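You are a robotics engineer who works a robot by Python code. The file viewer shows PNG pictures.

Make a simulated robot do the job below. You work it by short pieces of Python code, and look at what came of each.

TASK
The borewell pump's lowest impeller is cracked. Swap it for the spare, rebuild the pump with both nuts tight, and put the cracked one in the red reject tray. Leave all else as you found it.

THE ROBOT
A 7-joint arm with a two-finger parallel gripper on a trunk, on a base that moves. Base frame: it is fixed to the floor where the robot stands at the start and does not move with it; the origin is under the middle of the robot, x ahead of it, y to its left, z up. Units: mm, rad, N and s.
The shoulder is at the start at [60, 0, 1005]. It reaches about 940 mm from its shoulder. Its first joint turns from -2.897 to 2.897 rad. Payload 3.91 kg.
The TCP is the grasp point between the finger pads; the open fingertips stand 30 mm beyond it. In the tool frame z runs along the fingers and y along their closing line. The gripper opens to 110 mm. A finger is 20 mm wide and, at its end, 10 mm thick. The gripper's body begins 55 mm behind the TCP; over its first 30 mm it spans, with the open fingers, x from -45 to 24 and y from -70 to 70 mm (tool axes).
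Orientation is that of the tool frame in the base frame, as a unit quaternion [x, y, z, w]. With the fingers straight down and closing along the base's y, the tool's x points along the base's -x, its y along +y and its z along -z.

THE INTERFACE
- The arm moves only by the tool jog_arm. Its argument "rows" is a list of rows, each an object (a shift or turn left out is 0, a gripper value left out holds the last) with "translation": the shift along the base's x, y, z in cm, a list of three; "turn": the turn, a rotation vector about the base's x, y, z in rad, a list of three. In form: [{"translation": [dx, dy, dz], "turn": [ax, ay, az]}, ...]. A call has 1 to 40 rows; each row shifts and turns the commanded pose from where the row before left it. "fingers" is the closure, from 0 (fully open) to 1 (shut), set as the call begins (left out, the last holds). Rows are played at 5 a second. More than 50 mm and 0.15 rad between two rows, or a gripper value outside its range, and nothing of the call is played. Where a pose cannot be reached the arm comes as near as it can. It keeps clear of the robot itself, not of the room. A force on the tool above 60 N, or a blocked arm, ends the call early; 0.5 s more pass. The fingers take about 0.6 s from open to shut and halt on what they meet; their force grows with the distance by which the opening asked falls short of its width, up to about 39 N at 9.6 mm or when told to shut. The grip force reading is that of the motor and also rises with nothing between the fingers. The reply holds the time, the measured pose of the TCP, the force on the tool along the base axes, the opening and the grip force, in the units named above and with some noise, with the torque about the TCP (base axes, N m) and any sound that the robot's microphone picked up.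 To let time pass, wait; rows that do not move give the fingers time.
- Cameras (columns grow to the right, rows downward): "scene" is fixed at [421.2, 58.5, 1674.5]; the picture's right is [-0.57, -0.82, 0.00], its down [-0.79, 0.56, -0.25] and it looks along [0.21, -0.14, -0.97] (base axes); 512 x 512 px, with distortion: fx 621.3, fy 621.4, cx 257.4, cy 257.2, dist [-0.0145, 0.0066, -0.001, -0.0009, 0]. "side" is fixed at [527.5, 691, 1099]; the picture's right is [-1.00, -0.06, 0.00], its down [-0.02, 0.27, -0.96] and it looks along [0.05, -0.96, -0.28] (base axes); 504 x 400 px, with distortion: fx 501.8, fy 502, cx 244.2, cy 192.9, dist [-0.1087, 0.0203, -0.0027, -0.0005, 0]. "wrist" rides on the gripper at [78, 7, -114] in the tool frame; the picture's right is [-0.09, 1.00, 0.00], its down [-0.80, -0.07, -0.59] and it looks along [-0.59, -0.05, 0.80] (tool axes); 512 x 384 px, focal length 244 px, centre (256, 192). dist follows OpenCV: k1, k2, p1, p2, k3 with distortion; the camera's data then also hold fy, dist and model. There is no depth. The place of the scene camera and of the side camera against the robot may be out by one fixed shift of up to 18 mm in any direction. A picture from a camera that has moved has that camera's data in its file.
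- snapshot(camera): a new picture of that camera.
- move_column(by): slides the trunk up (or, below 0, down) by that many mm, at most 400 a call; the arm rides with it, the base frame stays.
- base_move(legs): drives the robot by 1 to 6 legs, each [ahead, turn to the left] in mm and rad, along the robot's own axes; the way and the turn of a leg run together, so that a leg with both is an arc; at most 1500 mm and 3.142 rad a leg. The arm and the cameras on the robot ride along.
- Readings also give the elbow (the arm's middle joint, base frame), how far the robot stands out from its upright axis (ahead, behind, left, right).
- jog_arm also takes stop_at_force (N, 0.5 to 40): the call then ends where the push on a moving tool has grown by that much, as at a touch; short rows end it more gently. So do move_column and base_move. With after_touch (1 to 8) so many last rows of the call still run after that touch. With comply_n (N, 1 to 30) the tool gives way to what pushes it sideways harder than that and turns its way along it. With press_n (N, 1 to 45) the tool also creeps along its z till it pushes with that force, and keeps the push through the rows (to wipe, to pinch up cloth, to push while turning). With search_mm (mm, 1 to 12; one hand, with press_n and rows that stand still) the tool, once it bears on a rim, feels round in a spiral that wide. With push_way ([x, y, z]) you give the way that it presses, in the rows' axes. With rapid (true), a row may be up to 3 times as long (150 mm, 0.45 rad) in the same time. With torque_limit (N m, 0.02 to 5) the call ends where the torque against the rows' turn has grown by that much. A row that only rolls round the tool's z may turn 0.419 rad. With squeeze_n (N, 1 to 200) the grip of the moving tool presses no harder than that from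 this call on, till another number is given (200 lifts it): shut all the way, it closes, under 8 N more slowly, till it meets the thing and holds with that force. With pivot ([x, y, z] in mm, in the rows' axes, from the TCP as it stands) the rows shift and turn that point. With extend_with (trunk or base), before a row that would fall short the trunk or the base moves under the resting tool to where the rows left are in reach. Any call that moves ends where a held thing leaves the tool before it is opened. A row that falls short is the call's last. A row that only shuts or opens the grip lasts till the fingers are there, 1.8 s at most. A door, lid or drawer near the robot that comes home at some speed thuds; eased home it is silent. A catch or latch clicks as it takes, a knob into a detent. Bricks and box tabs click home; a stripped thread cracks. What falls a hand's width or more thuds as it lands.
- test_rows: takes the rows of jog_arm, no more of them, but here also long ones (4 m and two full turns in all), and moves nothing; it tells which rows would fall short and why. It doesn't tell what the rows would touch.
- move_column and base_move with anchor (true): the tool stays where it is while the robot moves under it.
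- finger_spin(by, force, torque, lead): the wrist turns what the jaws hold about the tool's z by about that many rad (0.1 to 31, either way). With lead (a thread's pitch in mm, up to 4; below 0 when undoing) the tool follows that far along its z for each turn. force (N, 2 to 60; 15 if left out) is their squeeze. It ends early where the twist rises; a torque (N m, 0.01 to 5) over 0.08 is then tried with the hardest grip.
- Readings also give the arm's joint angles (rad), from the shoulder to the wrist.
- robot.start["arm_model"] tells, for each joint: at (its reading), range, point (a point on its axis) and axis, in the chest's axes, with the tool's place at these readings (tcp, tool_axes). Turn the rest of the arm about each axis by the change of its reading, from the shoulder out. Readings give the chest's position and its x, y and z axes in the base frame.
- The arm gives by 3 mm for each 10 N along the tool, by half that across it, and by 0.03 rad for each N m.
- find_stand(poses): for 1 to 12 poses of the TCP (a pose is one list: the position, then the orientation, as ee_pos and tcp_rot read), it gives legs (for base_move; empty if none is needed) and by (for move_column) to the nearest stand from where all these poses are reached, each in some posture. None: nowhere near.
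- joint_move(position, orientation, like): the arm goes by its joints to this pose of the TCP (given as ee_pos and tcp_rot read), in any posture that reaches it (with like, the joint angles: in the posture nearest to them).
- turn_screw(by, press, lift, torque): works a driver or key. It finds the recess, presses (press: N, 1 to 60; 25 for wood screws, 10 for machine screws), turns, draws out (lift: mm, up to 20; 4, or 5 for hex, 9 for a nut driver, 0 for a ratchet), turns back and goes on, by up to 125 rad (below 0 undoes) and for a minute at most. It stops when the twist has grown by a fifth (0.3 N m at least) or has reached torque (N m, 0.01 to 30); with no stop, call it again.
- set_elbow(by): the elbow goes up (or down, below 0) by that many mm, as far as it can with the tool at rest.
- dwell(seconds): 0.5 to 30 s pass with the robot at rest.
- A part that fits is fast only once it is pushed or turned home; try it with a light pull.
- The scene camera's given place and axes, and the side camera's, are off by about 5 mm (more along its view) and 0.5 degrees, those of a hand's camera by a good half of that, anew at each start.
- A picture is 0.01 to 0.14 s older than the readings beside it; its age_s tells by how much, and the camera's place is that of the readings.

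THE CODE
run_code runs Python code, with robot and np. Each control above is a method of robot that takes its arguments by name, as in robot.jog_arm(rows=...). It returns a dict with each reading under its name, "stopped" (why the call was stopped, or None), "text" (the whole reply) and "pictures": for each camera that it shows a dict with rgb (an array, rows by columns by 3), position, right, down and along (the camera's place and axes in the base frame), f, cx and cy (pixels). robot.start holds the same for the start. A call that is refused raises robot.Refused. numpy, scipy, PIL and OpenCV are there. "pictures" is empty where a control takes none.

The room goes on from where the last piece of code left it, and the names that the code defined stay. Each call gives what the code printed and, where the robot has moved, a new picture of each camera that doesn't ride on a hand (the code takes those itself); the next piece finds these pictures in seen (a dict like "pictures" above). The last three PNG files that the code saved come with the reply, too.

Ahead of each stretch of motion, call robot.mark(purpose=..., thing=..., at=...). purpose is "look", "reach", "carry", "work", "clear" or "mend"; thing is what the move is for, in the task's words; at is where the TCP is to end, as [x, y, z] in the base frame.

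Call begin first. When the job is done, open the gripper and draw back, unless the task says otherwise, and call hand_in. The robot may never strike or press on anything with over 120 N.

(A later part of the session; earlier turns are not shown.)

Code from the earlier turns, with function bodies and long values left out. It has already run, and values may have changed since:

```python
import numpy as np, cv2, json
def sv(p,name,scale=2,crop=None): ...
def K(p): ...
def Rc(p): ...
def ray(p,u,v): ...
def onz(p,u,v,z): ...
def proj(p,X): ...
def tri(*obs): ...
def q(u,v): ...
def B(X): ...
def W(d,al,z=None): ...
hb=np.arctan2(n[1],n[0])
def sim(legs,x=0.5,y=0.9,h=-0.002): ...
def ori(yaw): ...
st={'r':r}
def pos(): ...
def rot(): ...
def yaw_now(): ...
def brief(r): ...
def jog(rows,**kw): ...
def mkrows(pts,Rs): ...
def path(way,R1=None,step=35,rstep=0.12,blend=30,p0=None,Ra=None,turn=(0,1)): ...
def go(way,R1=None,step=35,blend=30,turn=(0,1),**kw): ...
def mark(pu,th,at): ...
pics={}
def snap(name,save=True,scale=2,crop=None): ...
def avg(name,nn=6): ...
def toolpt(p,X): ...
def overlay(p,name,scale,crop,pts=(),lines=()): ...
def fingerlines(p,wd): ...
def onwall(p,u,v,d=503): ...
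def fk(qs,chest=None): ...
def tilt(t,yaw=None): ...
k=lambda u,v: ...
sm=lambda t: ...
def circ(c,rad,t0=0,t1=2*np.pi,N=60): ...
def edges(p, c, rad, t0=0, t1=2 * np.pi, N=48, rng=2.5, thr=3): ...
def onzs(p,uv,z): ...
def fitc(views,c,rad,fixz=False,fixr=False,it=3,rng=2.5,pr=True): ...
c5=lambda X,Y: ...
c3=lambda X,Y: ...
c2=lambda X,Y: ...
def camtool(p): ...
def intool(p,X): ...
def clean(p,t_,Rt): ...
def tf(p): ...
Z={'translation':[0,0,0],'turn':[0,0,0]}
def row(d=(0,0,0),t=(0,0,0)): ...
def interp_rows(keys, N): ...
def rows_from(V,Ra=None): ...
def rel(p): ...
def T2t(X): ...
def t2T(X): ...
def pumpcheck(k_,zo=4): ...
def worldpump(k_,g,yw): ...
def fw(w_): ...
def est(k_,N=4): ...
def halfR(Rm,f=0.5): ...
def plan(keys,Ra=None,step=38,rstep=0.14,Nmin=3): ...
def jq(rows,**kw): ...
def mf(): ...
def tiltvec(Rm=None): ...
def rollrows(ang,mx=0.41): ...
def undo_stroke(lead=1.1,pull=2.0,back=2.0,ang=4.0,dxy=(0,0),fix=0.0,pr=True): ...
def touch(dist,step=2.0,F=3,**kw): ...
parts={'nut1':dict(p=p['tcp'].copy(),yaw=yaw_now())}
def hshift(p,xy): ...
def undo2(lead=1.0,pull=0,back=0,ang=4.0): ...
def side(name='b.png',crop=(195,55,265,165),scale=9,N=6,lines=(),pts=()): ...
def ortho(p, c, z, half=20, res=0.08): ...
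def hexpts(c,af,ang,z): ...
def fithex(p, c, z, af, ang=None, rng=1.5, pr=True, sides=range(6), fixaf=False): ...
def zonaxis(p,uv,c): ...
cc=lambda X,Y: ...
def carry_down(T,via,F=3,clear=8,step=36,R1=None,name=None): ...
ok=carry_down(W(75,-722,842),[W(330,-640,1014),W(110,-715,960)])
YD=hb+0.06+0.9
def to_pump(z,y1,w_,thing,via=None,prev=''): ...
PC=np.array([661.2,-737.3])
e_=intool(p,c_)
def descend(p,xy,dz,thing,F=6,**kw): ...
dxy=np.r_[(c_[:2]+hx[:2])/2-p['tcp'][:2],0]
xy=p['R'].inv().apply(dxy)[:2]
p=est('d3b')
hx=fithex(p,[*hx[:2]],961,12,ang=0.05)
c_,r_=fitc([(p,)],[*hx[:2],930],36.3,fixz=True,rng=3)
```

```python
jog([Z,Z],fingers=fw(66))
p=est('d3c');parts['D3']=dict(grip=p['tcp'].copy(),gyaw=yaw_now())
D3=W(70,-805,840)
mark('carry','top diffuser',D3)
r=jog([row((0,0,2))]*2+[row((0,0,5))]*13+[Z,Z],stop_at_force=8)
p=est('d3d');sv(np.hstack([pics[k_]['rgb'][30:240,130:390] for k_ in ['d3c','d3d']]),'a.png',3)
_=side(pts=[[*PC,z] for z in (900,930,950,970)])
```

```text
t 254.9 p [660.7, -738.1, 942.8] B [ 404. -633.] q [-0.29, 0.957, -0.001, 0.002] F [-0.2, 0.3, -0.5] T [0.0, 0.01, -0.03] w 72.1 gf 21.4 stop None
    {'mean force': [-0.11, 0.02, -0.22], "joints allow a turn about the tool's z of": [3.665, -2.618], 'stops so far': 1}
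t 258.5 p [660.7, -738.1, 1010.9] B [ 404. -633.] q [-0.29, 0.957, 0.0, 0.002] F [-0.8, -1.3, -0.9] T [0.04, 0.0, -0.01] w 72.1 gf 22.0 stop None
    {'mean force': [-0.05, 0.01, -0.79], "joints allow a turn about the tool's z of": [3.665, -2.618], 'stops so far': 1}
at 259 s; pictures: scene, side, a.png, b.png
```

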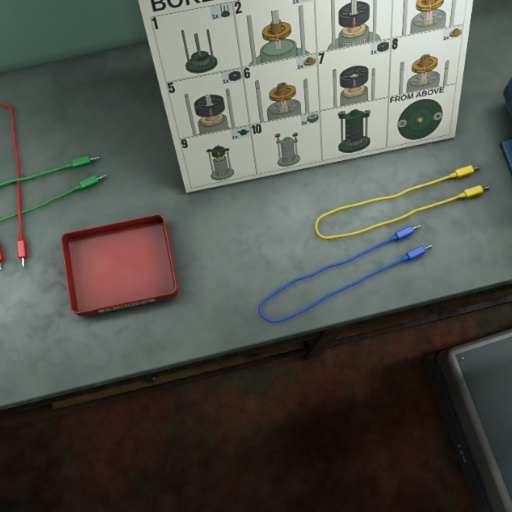

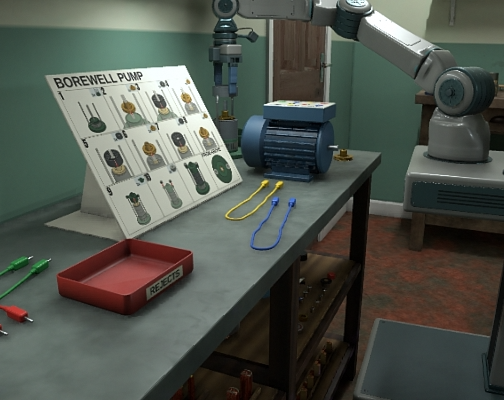

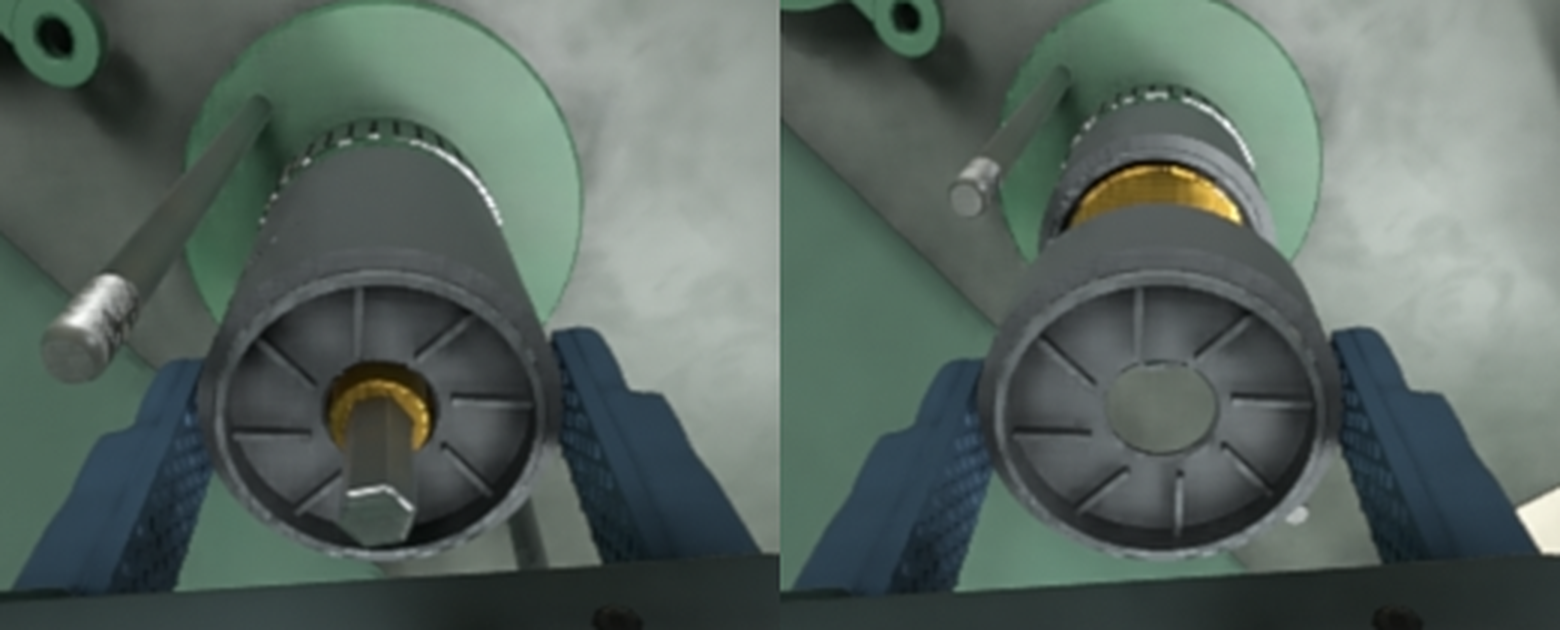

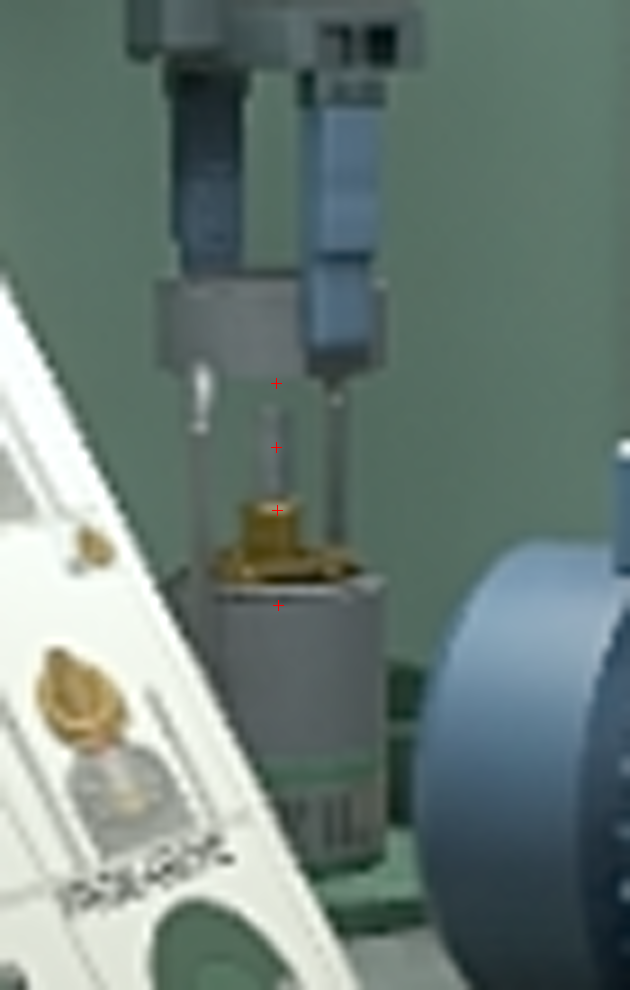

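```python
ok=carry_down(W(72,-803,838.5),[W(325,-637,1020),W(110,-790,960)])
p=est('d3e');sv(p,'w.png',2);print(ok)
```

```text
t 261.7 p [289.0, -777.4, 847.0] B [  71. -803.] q [-0.29, 0.957, 0.0, 0.002] F [-0.9, -1.0, 0.3] T [0.03, 0.01, -0.02] w 72.1 gf 21.6 stop None
    {"joints allow a turn about the tool's z of": [4.014, -2.793], 'stops so far': 1}
[-1.513, -0.979, -1.737, 2.381, -1.237, 1.045, -0.297] [-17.0, -829.9, 1213.9] [ 0.001 -0.004  0.   ]
t 263.5 p [290.5, -776.8, 839.9] B [  72. -802.] q [-0.29, 0.957, -0.001, 0.002] F [0.0, -0.6, 0.3] T [0.02, 0.06, -0.02] w 72.1 gf 22.1 stop stopped in row 7: the force on the tool changed by as much as was asked; the commanded pose now lies on the row's line, as far along as the tool got
    {"joints allow a turn about the tool's z of": [3.84, -2.793], 'stops so far': 1, 'stopped in row 7': "the force on the tool changed by as much as was asked; the commanded pose now lies on the row's line, as far along as the tool got"}
True
at 264 s; pictures: scene, side, w.png
```

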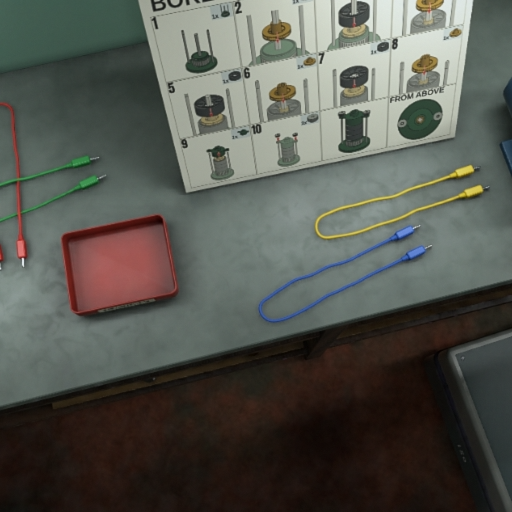

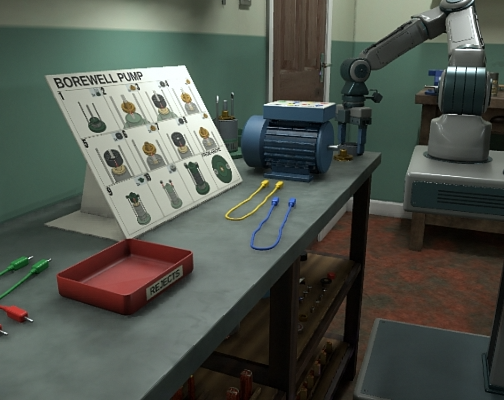

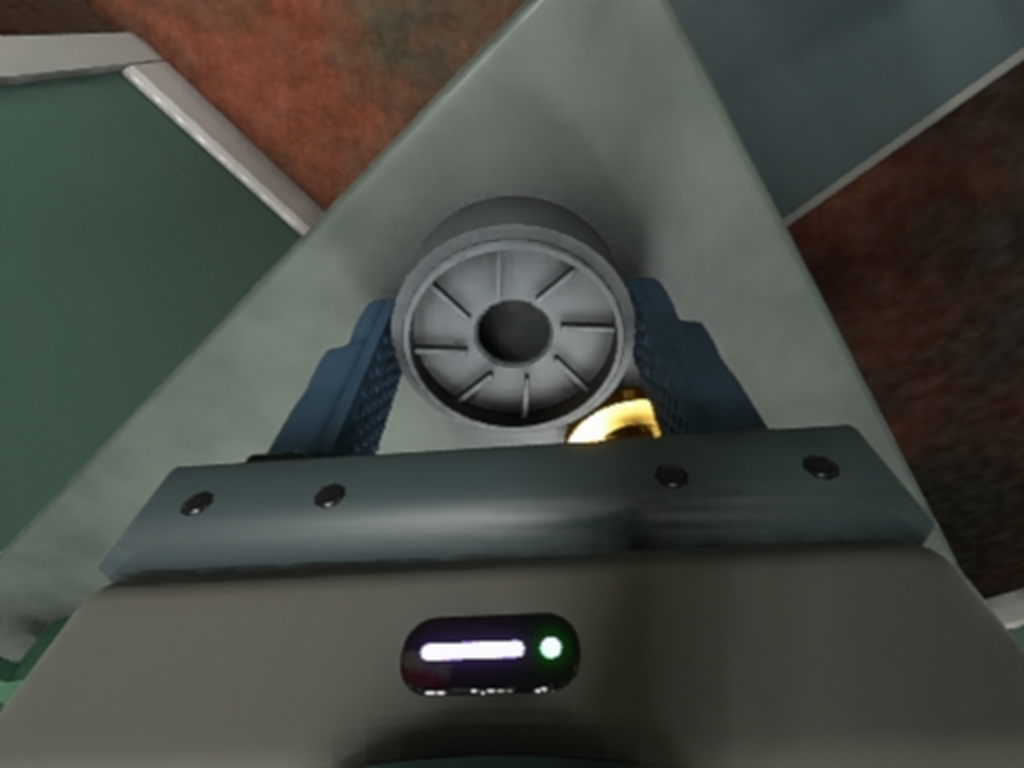

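```python
parts['D3'].update(p=p['tcp'].copy(),yaw=yaw_now())
Y0=hb+0.06
to_pump(1012,Y0,84,'third impeller',prev='top diffuser')
p=est('i3a',6)
hx=fithex(p,PC,961,12,ang=0.04)
c_,r_=fitc([(p,)],[*hx[:2],913],28.1,fixz=True,rng=2);print(intool(p,c_))
overlay(p,'a.png',6,(160,50,360,200),lines=[circ(c_,r_),hexpts(hx,hx[3],hx[2],961)])
```

```text
t 268.6 p [658.9, -737.2, 1009.1] B [ 402. -632.] q [0.15, 0.989, -0.002, -0.002] F [0.0, 0.1, 0.5] T [0.0, 0.01, 0.0] w 83.8 gf 0.0 stop None
    {"joints allow a turn about the tool's z of": [2.793, -3.491], 'stops so far': 1}
21 [-2.627, -0.981, -2.014, 1.077, -0.853, 1.524, 0.389] [-0.003  0.005  0.   ]
hex c [ 660.71 -736.86] ang deg 2.0 af 11.49 score 5.86
c [ 660.39 -736.48  913.  ] B [ 402.9 -631.3] r 28.8 n [34] med 0.25
[-1.5460728   1.65503867 96.81043056]
at 269 s; pictures: scene, side, a.png
```

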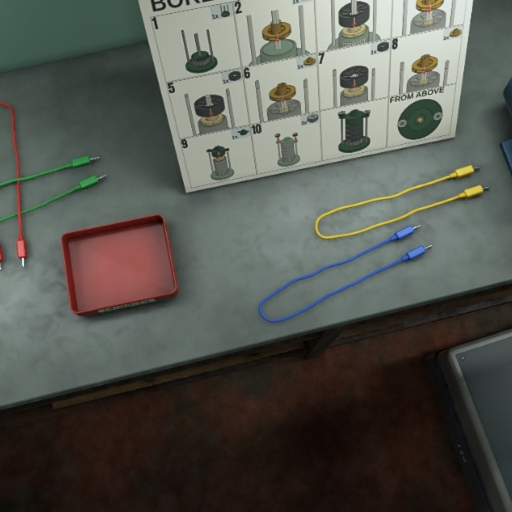

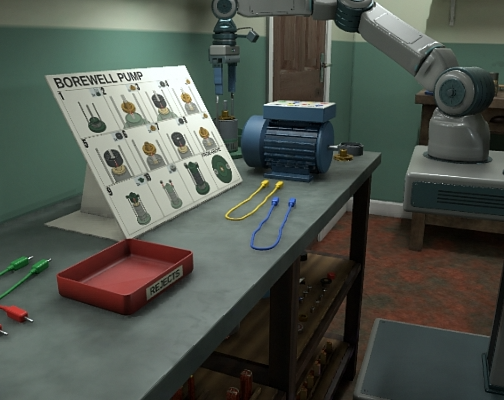

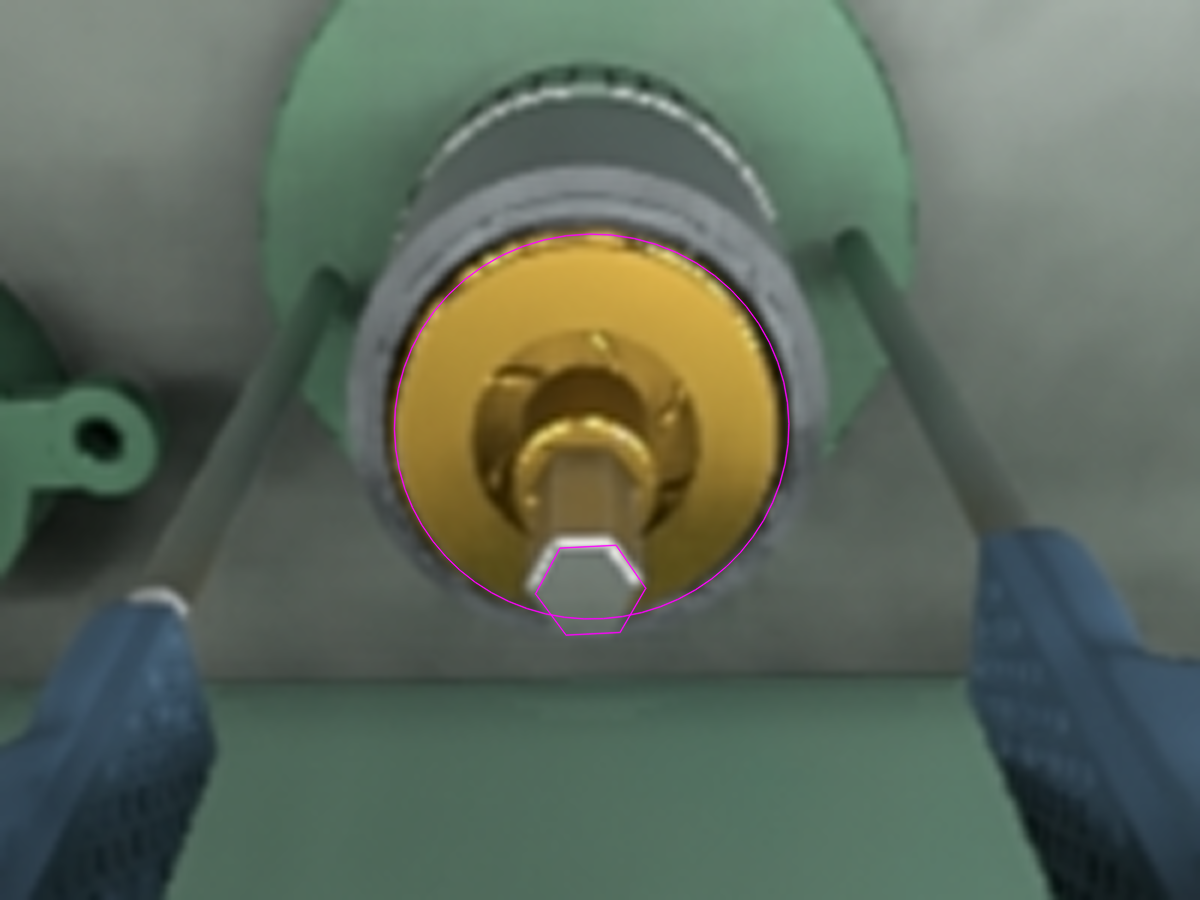

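```python
def xy_to(p,c): return p['R'].inv().apply(np.r_[np.array(c[:2])-p['tcp'][:2],0])[:2]
xy=xy_to(p,(hx[:2]+c_[:2])/2);print(xy)
mark('reach','third impeller',[*PC,946.5]);jq([row(hshift(p,xy))],fingers=fw(32))
print(st['r']['gripper_width'])
if st['r']['gripper_width']<60:
    r=descend(p,(0,0),947-p['tcp'][2],'third impeller')
    p=est('i3b');hx=fithex(p,PC,961,12,ang=0.04);e_=intool(p,[*hx[:2],961]);print(e_)
    overlay(p,'a.png',5,(140,60,380,240),lines=[hexpts(hx,hx[3],hx[2],961)])
```

```text
[-1.54187658  1.16693281]
32.6
t 272.3 p [661.1, -737.2, 947.1] B [ 404. -632.] q [0.152, 0.988, 0.003, 0.0] F [0.0, -0.1, -0.4] T [0.02, 0.01, -0.01] w 32.6 gf 0.0 stop None
    {"joints allow a turn about the tool's z of": [2.793, -3.491], 'stops so far': 1}
hex c [ 659.33 -737.08] ang deg 2.0 af 12.06 score 5.71
[  2.31787907  -1.01461571 -13.53592901]
at 272 s; pictures: scene, side, a.png
```

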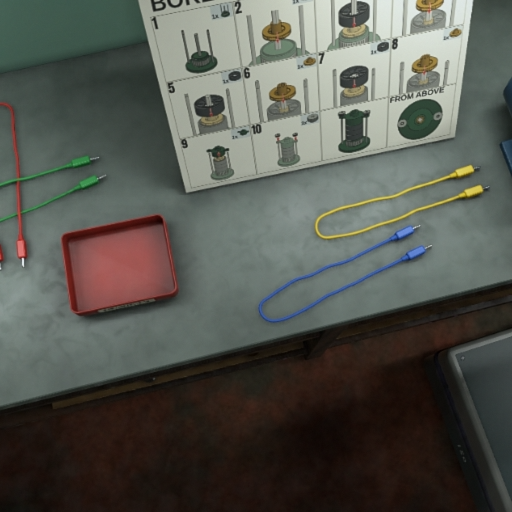

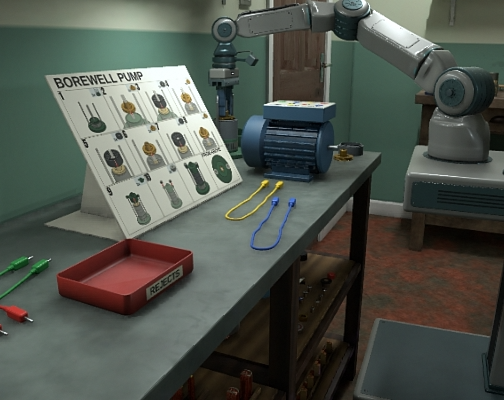

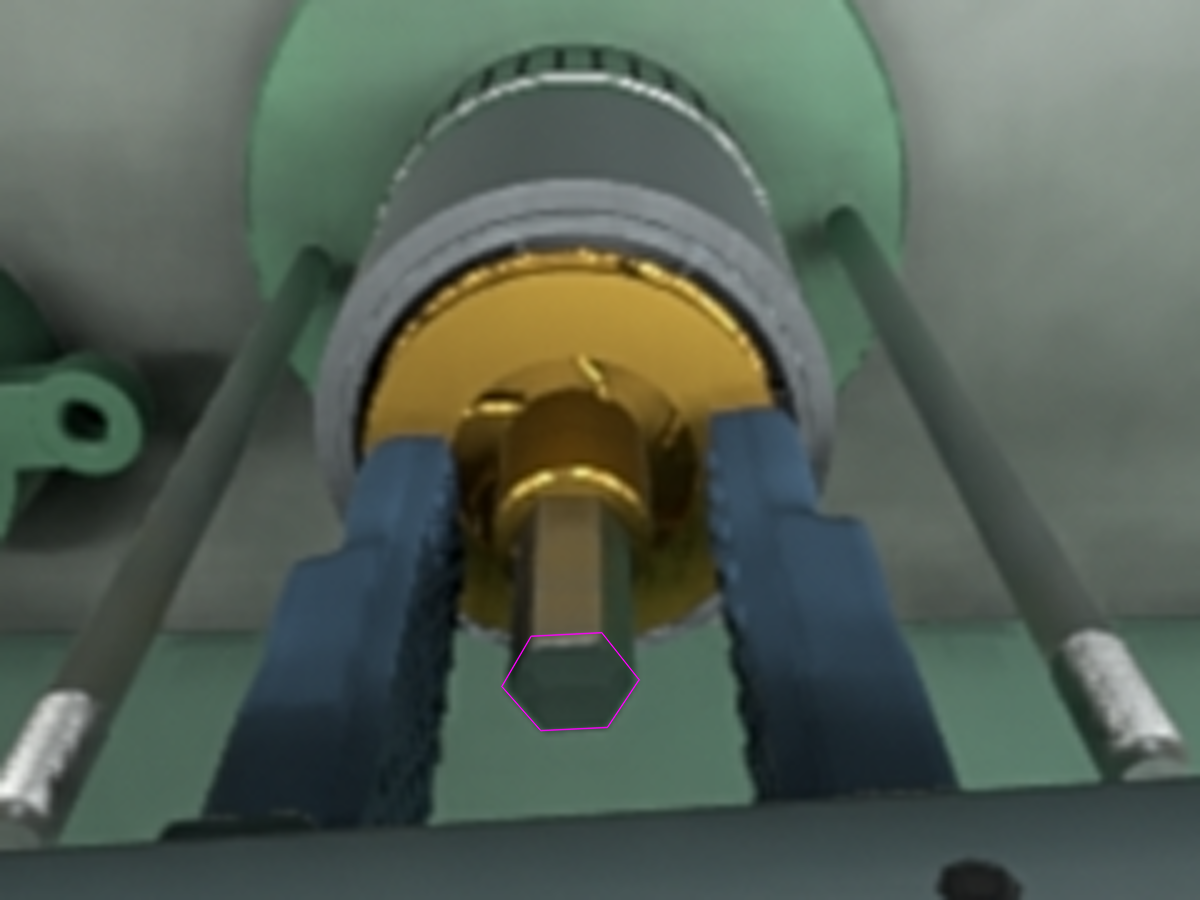

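```python
def lift(dz,F=8,step=5):
    N=int(np.ceil((dz-4)/step));return jog([row((0,0,2))]*2+[row((0,0,(dz-4)/N))]*N+[Z,Z],stop_at_force=F)
jog([row(hshift(p,(1.3,-0.9))),Z,Z],fingers=fw(14))
p=est('i3c');parts['I3']=dict(grip=p['tcp'].copy(),gyaw=yaw_now())
T=W(142,-722,843);mark('carry','third impeller',T)
r=lift(65)
p=est('i3d');sv(np.hstack([pics[k_]['rgb'][40:230,150:370] for k_ in ['i3c','i3d']]),'a.png',3.6)
if r['stopped'] is None and -2<mf()[2]<-0.5 and pos()[2]>1009:
    ok=carry_down(T,[W(330,-640,1015),W(165,-715,960)])
    p=est('i3e');sv(p,'w.png',2);print(ok)
```

```text
t 273.0 p [661.5, -737.1, 946.9] B [ 404. -631.] q [0.152, 0.988, 0.002, 0.001] F [2.2, -2.1, 0.2] T [-0.08, -0.05, -0.01] w 19.3 gf 20.3 stop None
    {'mean force': [2.09, -1.63, 0.11], "joints allow a turn about the tool's z of": [2.793, -3.491], 'stops so far': 1}
t 276.6 p [660.1, -735.7, 1011.6] B [ 402. -631.] q [0.152, 0.988, 0.003, 0.0] F [0.3, -0.4, -1.6] T [0.0, 0.01, -0.02] w 19.3 gf 20.1 stop None
    {'mean force': [0.42, -0.26, -1.24], "joints allow a turn about the tool's z of": [2.793, -3.491], 'stops so far': 1}
t 279.6 p [382.8, -731.0, 853.1] B [ 142. -726.] q [0.152, 0.988, 0.002, 0.0] F [-0.2, -0.6, -1.3] T [0.03, -0.03, -0.01] w 19.3 gf 19.9 stop None
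    {"joints allow a turn about the tool's z of": [2.793, -3.84], 'stops so far': 1}
[-1.937, -0.75, -1.972, 2.25, -0.997, 0.838, 0.627] [113.3, -789.8, 1274.3] [ 0.004 -0.001  0.   ]
t 281.4 p [384.4, -729.4, 842.2] B [ 143. -724.] q [0.152, 0.988, 0.002, 0.001] F [0.2, 0.5, 0.6] T [0.0, 0.02, -0.04] w 19.3 gf 20.0 stop stopped in row 7: the force on the tool changed by as much as was asked; the commanded pose now lies on the row's line, as far along as the tool got
    {"joints allow a turn about the tool's z of": [2.793, -3.84], 'stops so far': 1, 'stopped in row 7': "the force on the tool changed by as much as was asked; the commanded pose now lies on the row's line, as far along as the tool got"}
True
at 281 s; pictures: scene, side, a.png, w.png
```

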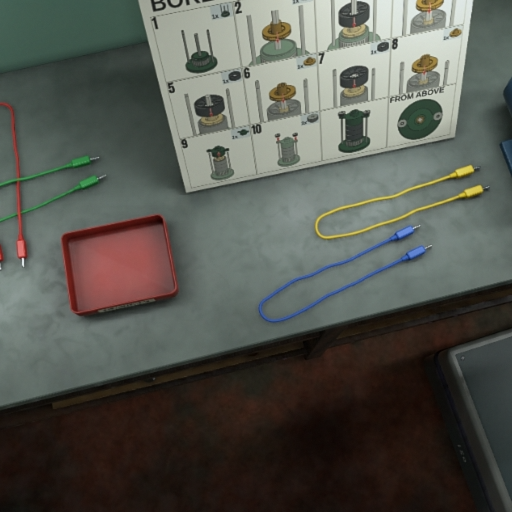

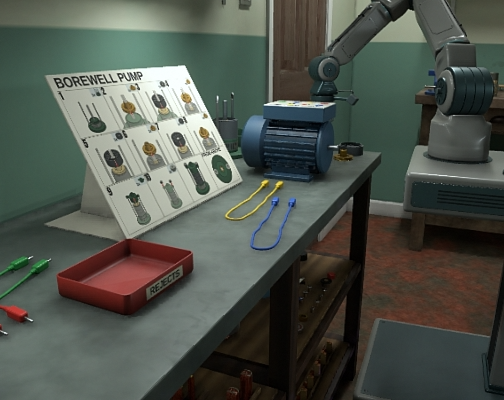

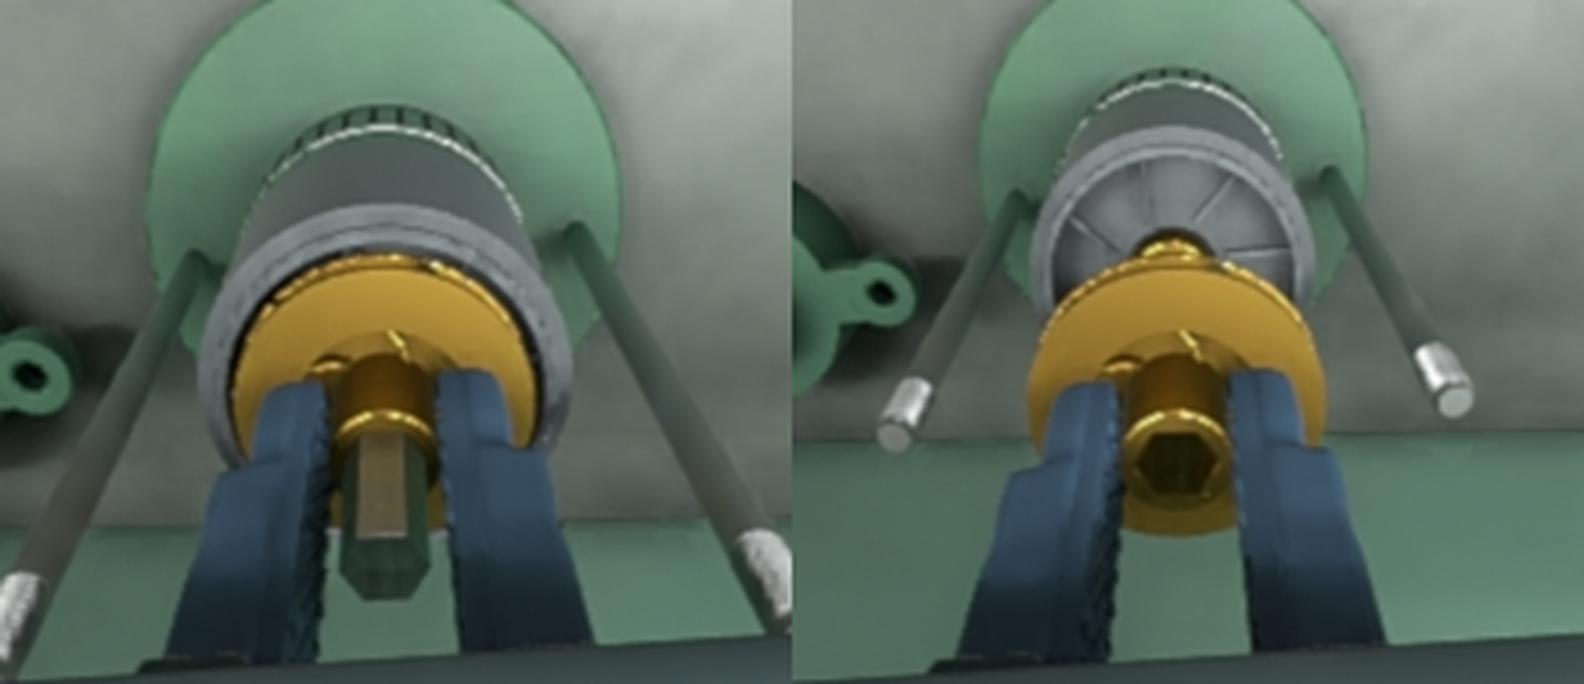

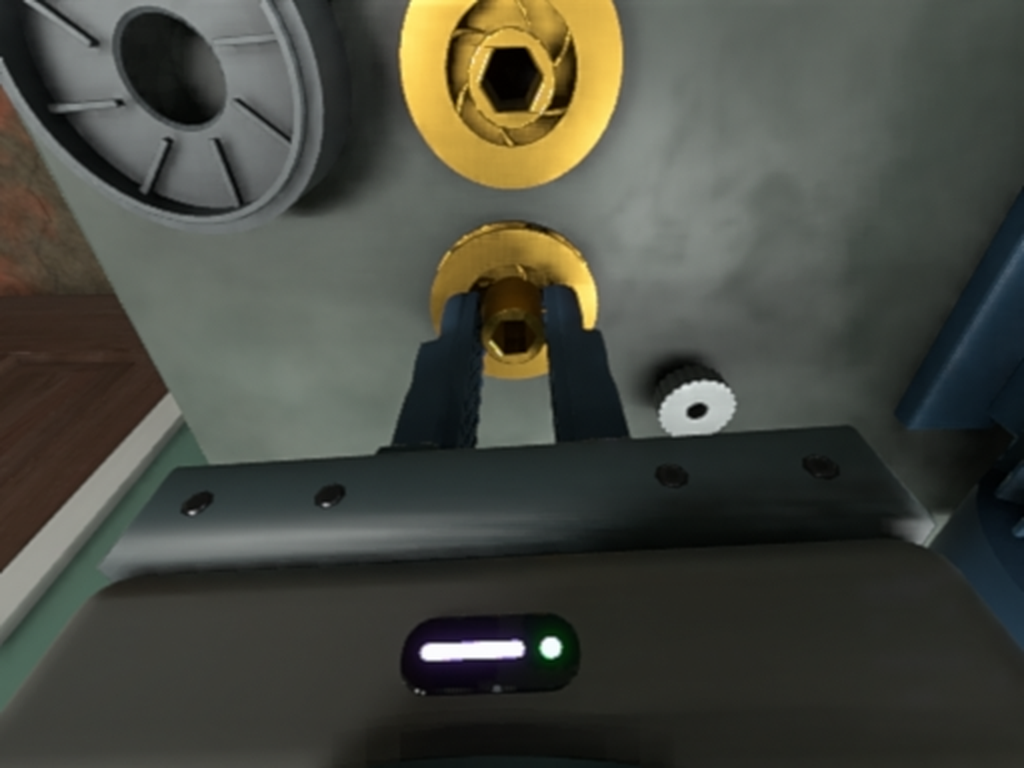

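```python
parts['I3'].update(p=p['tcp'].copy(),yaw=yaw_now())
to_pump(1015,YD,84,'middle diffuser',prev='third impeller')
p=est('d2a',6)
hx=fithex(p,PC,961,12,ang=0.04)
c_,r_=fitc([(p,)],[*hx[:2],904],36.3,fixz=True,rng=2)
xy=xy_to(p,(hx[:2]+c_[:2])/2);print(xy)
if np.hypot(*xy)<5:
    r=descend(p,xy,920.5-p['tcp'][2],'middle diffuser')
    p=est('d2b');c_,r_=fitc([(p,)],[*hx[:2],907],30.5,fixz=True,rng=3);print(intool(p,c_))
    overlay(p,'a.png',4,(100,40,420,250),lines=[circ(c_,r_)])
    _=side(crop=(190,50,270,165),pts=[[*PC,z] for z in (900,930,950,970)])
```

```text
t 286.0 p [660.7, -738.0, 1014.7] B [ 404. -633.] q [-0.29, 0.957, 0.001, -0.002] F [0.5, -0.8, 0.2] T [0.06, 0.01, -0.02] w 84.6 gf 0.2 stop None
    {"joints allow a turn about the tool's z of": [3.665, -2.618], 'stops so far': 1}
16 [-2.606, -1.045, -1.873, 1.051, -0.972, 1.599, -0.468] [ 0.001  0.004 -0.   ]
hex c [ 661.1  -737.91] ang deg 3.8 af 11.68 score 5.69
c [ 660.6  -737.59  904.  ] B [ 403.5 -632.2] r 36.36 n [45] med 0.09
[-1.04586657  0.41554949]
t 290.1 p [661.3, -736.8, 918.6] B [ 404. -631.] q [-0.29, 0.957, 0.001, -0.002] F [0.3, 0.2, -0.1] T [-0.01, 0.02, 0.0] w 84.6 gf 0.0 stop None
    {"joints allow a turn about the tool's z of": [3.665, -2.618], 'stops so far': 1}
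c [ 661.89 -738.1   907.  ] B [ 404.9 -632.2] r 30.53 n [44] med 0.1
[ 0.56899225 -1.49278919 12.46440408]
at 290 s; pictures: scene, side, a.png, b.png
```

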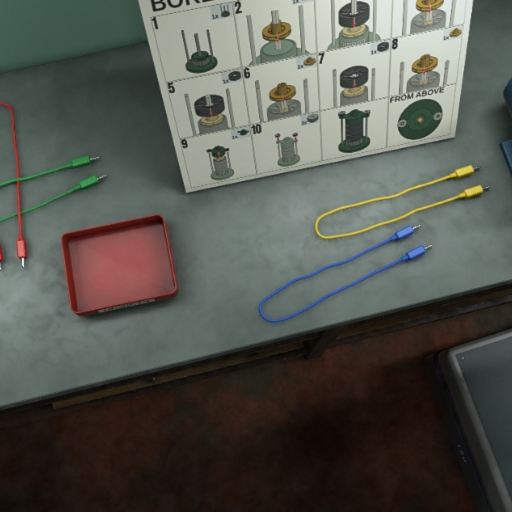

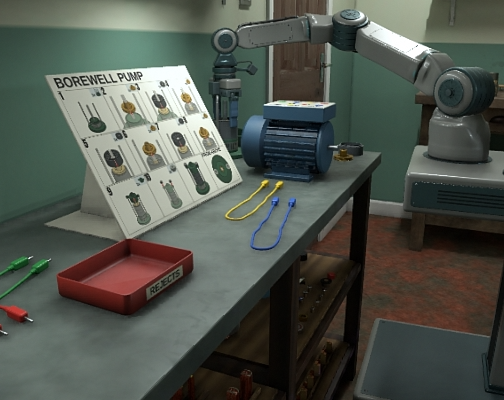

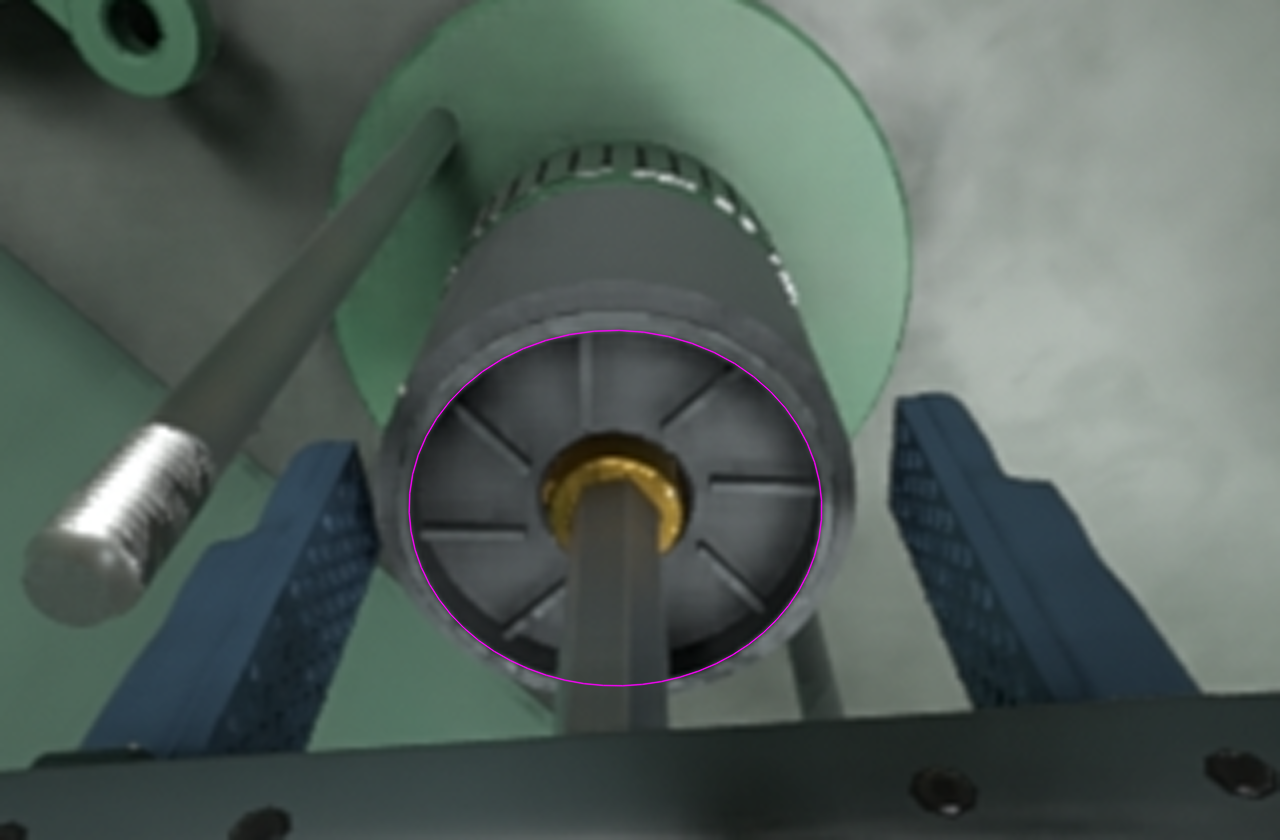

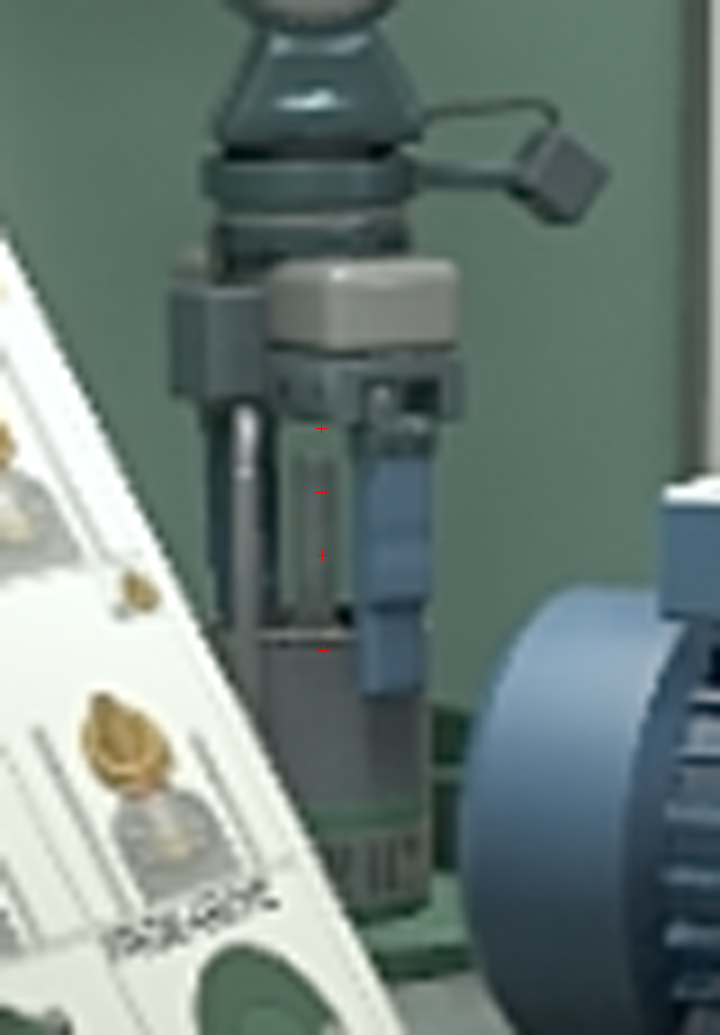

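```python
jog([row(hshift(p,(0.3,-1.2))),Z,Z],fingers=fw(66))
p=est('d2c');parts['D2']=dict(grip=p['tcp'].copy(),gyaw=yaw_now())
T=W(172,-808,841.5);mark('carry','middle diffuser',T)
r=lift(94)
p=est('d2d');sv(np.hstack([pics[k_]['rgb'][30:240,130:390] for k_ in ['d2c','d2d']]),'a.png',3)
if r['stopped'] is None and -2<mf()[2]<-0.3 and pos()[2]>1009:
    ok=carry_down(T,[W(325,-637,1020),W(195,-790,960)])
    p=est('d2e');sv(p,'w.png',2);print(ok)
```

```text
t 290.8 p [662.5, -737.3, 919.4] B [ 405. -631.] q [-0.29, 0.957, 0.001, -0.002] F [-1.0, -0.4, 0.8] T [0.01, 0.04, -0.01] w 71.7 gf 22.0 stop None
    {'mean force': [-0.38, 0.07, 0.3], "joints allow a turn about the tool's z of": [3.665, -2.618], 'stops so far': 1}
t 295.4 p [661.3, -737.5, 1014.1] B [ 404. -632.] q [-0.29, 0.957, 0.001, -0.002] F [0.3, 0.3, -0.7] T [0.01, 0.01, 0.0] w 71.7 gf 22.1 stop None
    {'mean force': [-0.16, 0.19, -0.5], "joints allow a turn about the tool's z of": [3.665, -2.618], 'stops so far': 1}
t 298.3 p [382.5, -817.6, 850.4] B [ 173. -807.] q [-0.291, 0.957, -0.001, 0.0] F [1.2, 1.4, 0.2] T [0.0, -0.01, 0.0] w 71.7 gf 22.2 stop None
    {"joints allow a turn about the tool's z of": [3.84, -2.618], 'stops so far': 1}
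[-1.78, -1.009, -1.85, 2.075, -1.162, 1.091, -0.377] [62.3, -849.7, 1201.5] [-0.002 -0.001  0.   ]
t 299.9 p [382.4, -817.3, 841.2] B [ 173. -807.] q [-0.291, 0.957, -0.001, -0.001] F [-0.5, 0.2, 0.1] T [0.01, 0.05, 0.0] w 71.7 gf 22.0 stop stopped in row 6: the force on the tool changed by as much as was asked; the commanded pose now lies on the row's line, as far along as the tool got
    {"joints allow a turn about the tool's z of": [3.84, -2.618], 'stops so far': 1, 'stopped in row 6': "the force on the tool changed by as much as was asked; the commanded pose now lies on the row's line, as far along as the tool got"}
True
at 300 s; pictures: scene, side, a.png, w.png
```

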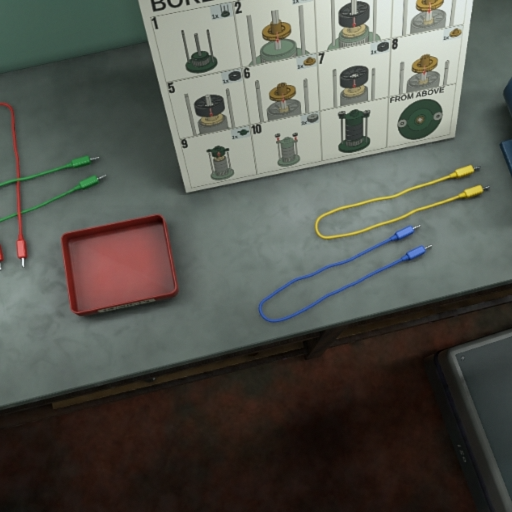

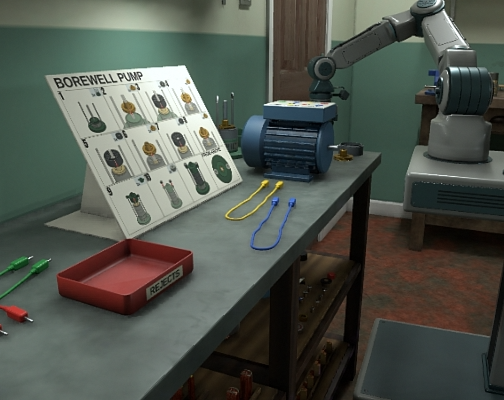

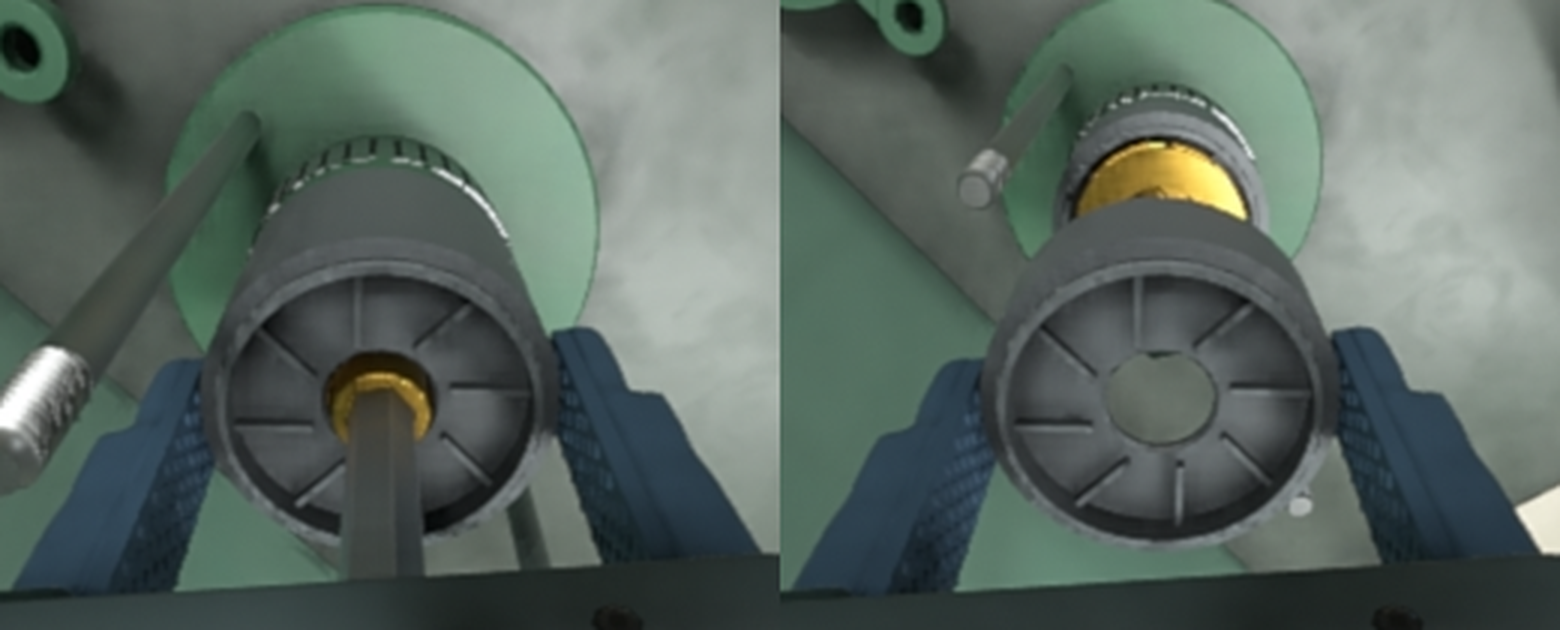

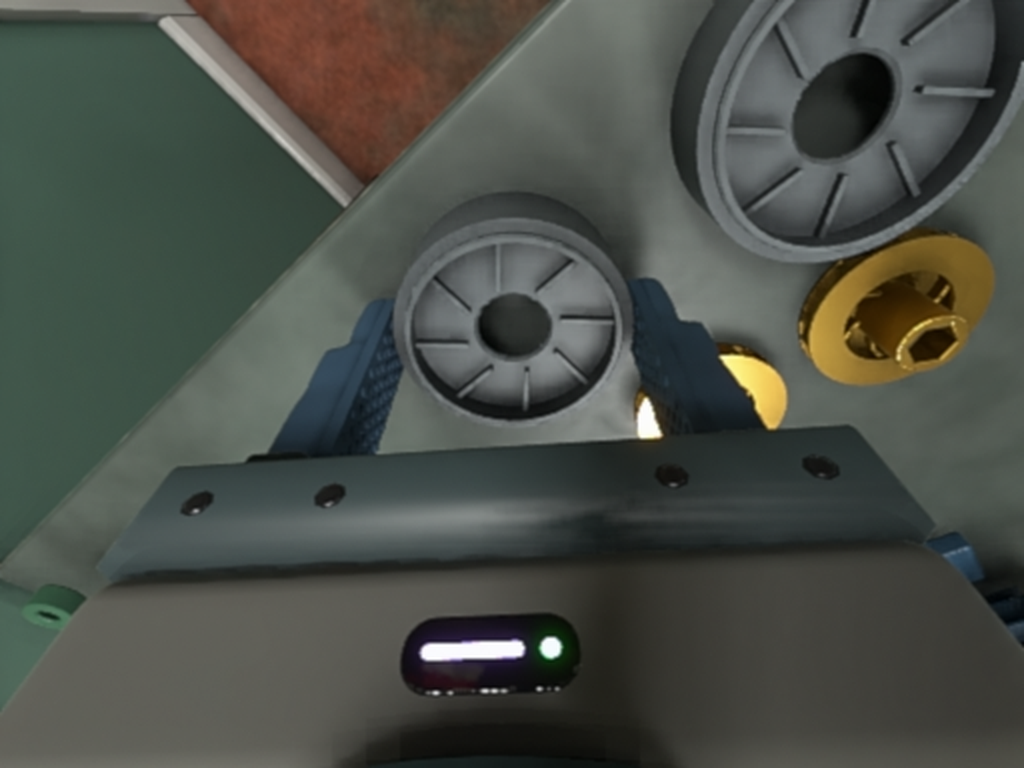

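```python
parts['D2'].update(p=p['tcp'].copy(),yaw=yaw_now())
to_pump(1015,YD,82,'second impeller',prev='middle diffuser')
p=est('i2a',6)
hx=fithex(p,PC,961,12,ang=0.04)
c_,r_=fitc([(p,)],[*hx[:2],878],36.3,fixz=True,rng=2)
xy=xy_to(p,(hx[:2]+c_[:2])/2);print(xy)
sv(p,'w.png',5,(140,40,380,230))
if np.hypot(*xy)<5:
    r=descend(p,xy,921.5-p['tcp'][2],'second impeller',fingers=fw(32))
    p=est('i2b');c_,r_=fitc([(p,1.0+0.96,5.3+0.96)],[*hx[:2],887],16.6,fixz=True,rng=3);print(intool(p,c_))
    overlay(p,'a.png',5,(140,60,380,240),lines=[circ(c_,r_),circ([*c_[:2],904],10)])
```

```text
t 304.4 p [661.2, -737.2, 1015.2] B [ 404. -632.] q [-0.29, 0.957, 0.001, -0.002] F [0.0, 0.6, -0.3] T [-0.02, 0.02, -0.02] w 81.7 gf 0.1 stop None
    {"joints allow a turn about the tool's z of": [3.665, -2.618], 'stops so far': 1}
17 [-2.609, -1.037, -1.887, 1.052, -0.958, 1.592, -0.471] [ 0.001  0.004 -0.   ]
hex c [ 659.32 -738.51] ang deg 3.0 af 11.36 score 6.97
c [ 660.35 -737.94  878.  ] B [ 403.4 -632.6] r 36.34 n [40] med 0.1
[1.15864285 0.25048183]
t 308.6 p [660.1, -738.9, 919.6] B [ 404. -634.] q [-0.289, 0.957, 0.0, -0.001] F [0.3, 0.1, -0.6] T [0.0, 0.01, -0.01] w 32.0 gf 0.0 stop None
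    {"joints allow a turn about the tool's z of": [3.665, -2.618], 'stops so far': 1}
c [ 660.63 -737.92  887.  ] B [ 403.7 -632.5] r 16.82 n [37] med 0.18
[-1.55172996 -0.29515429 33.01363466]
at 309 s; pictures: scene, side, w.png, a.png
```

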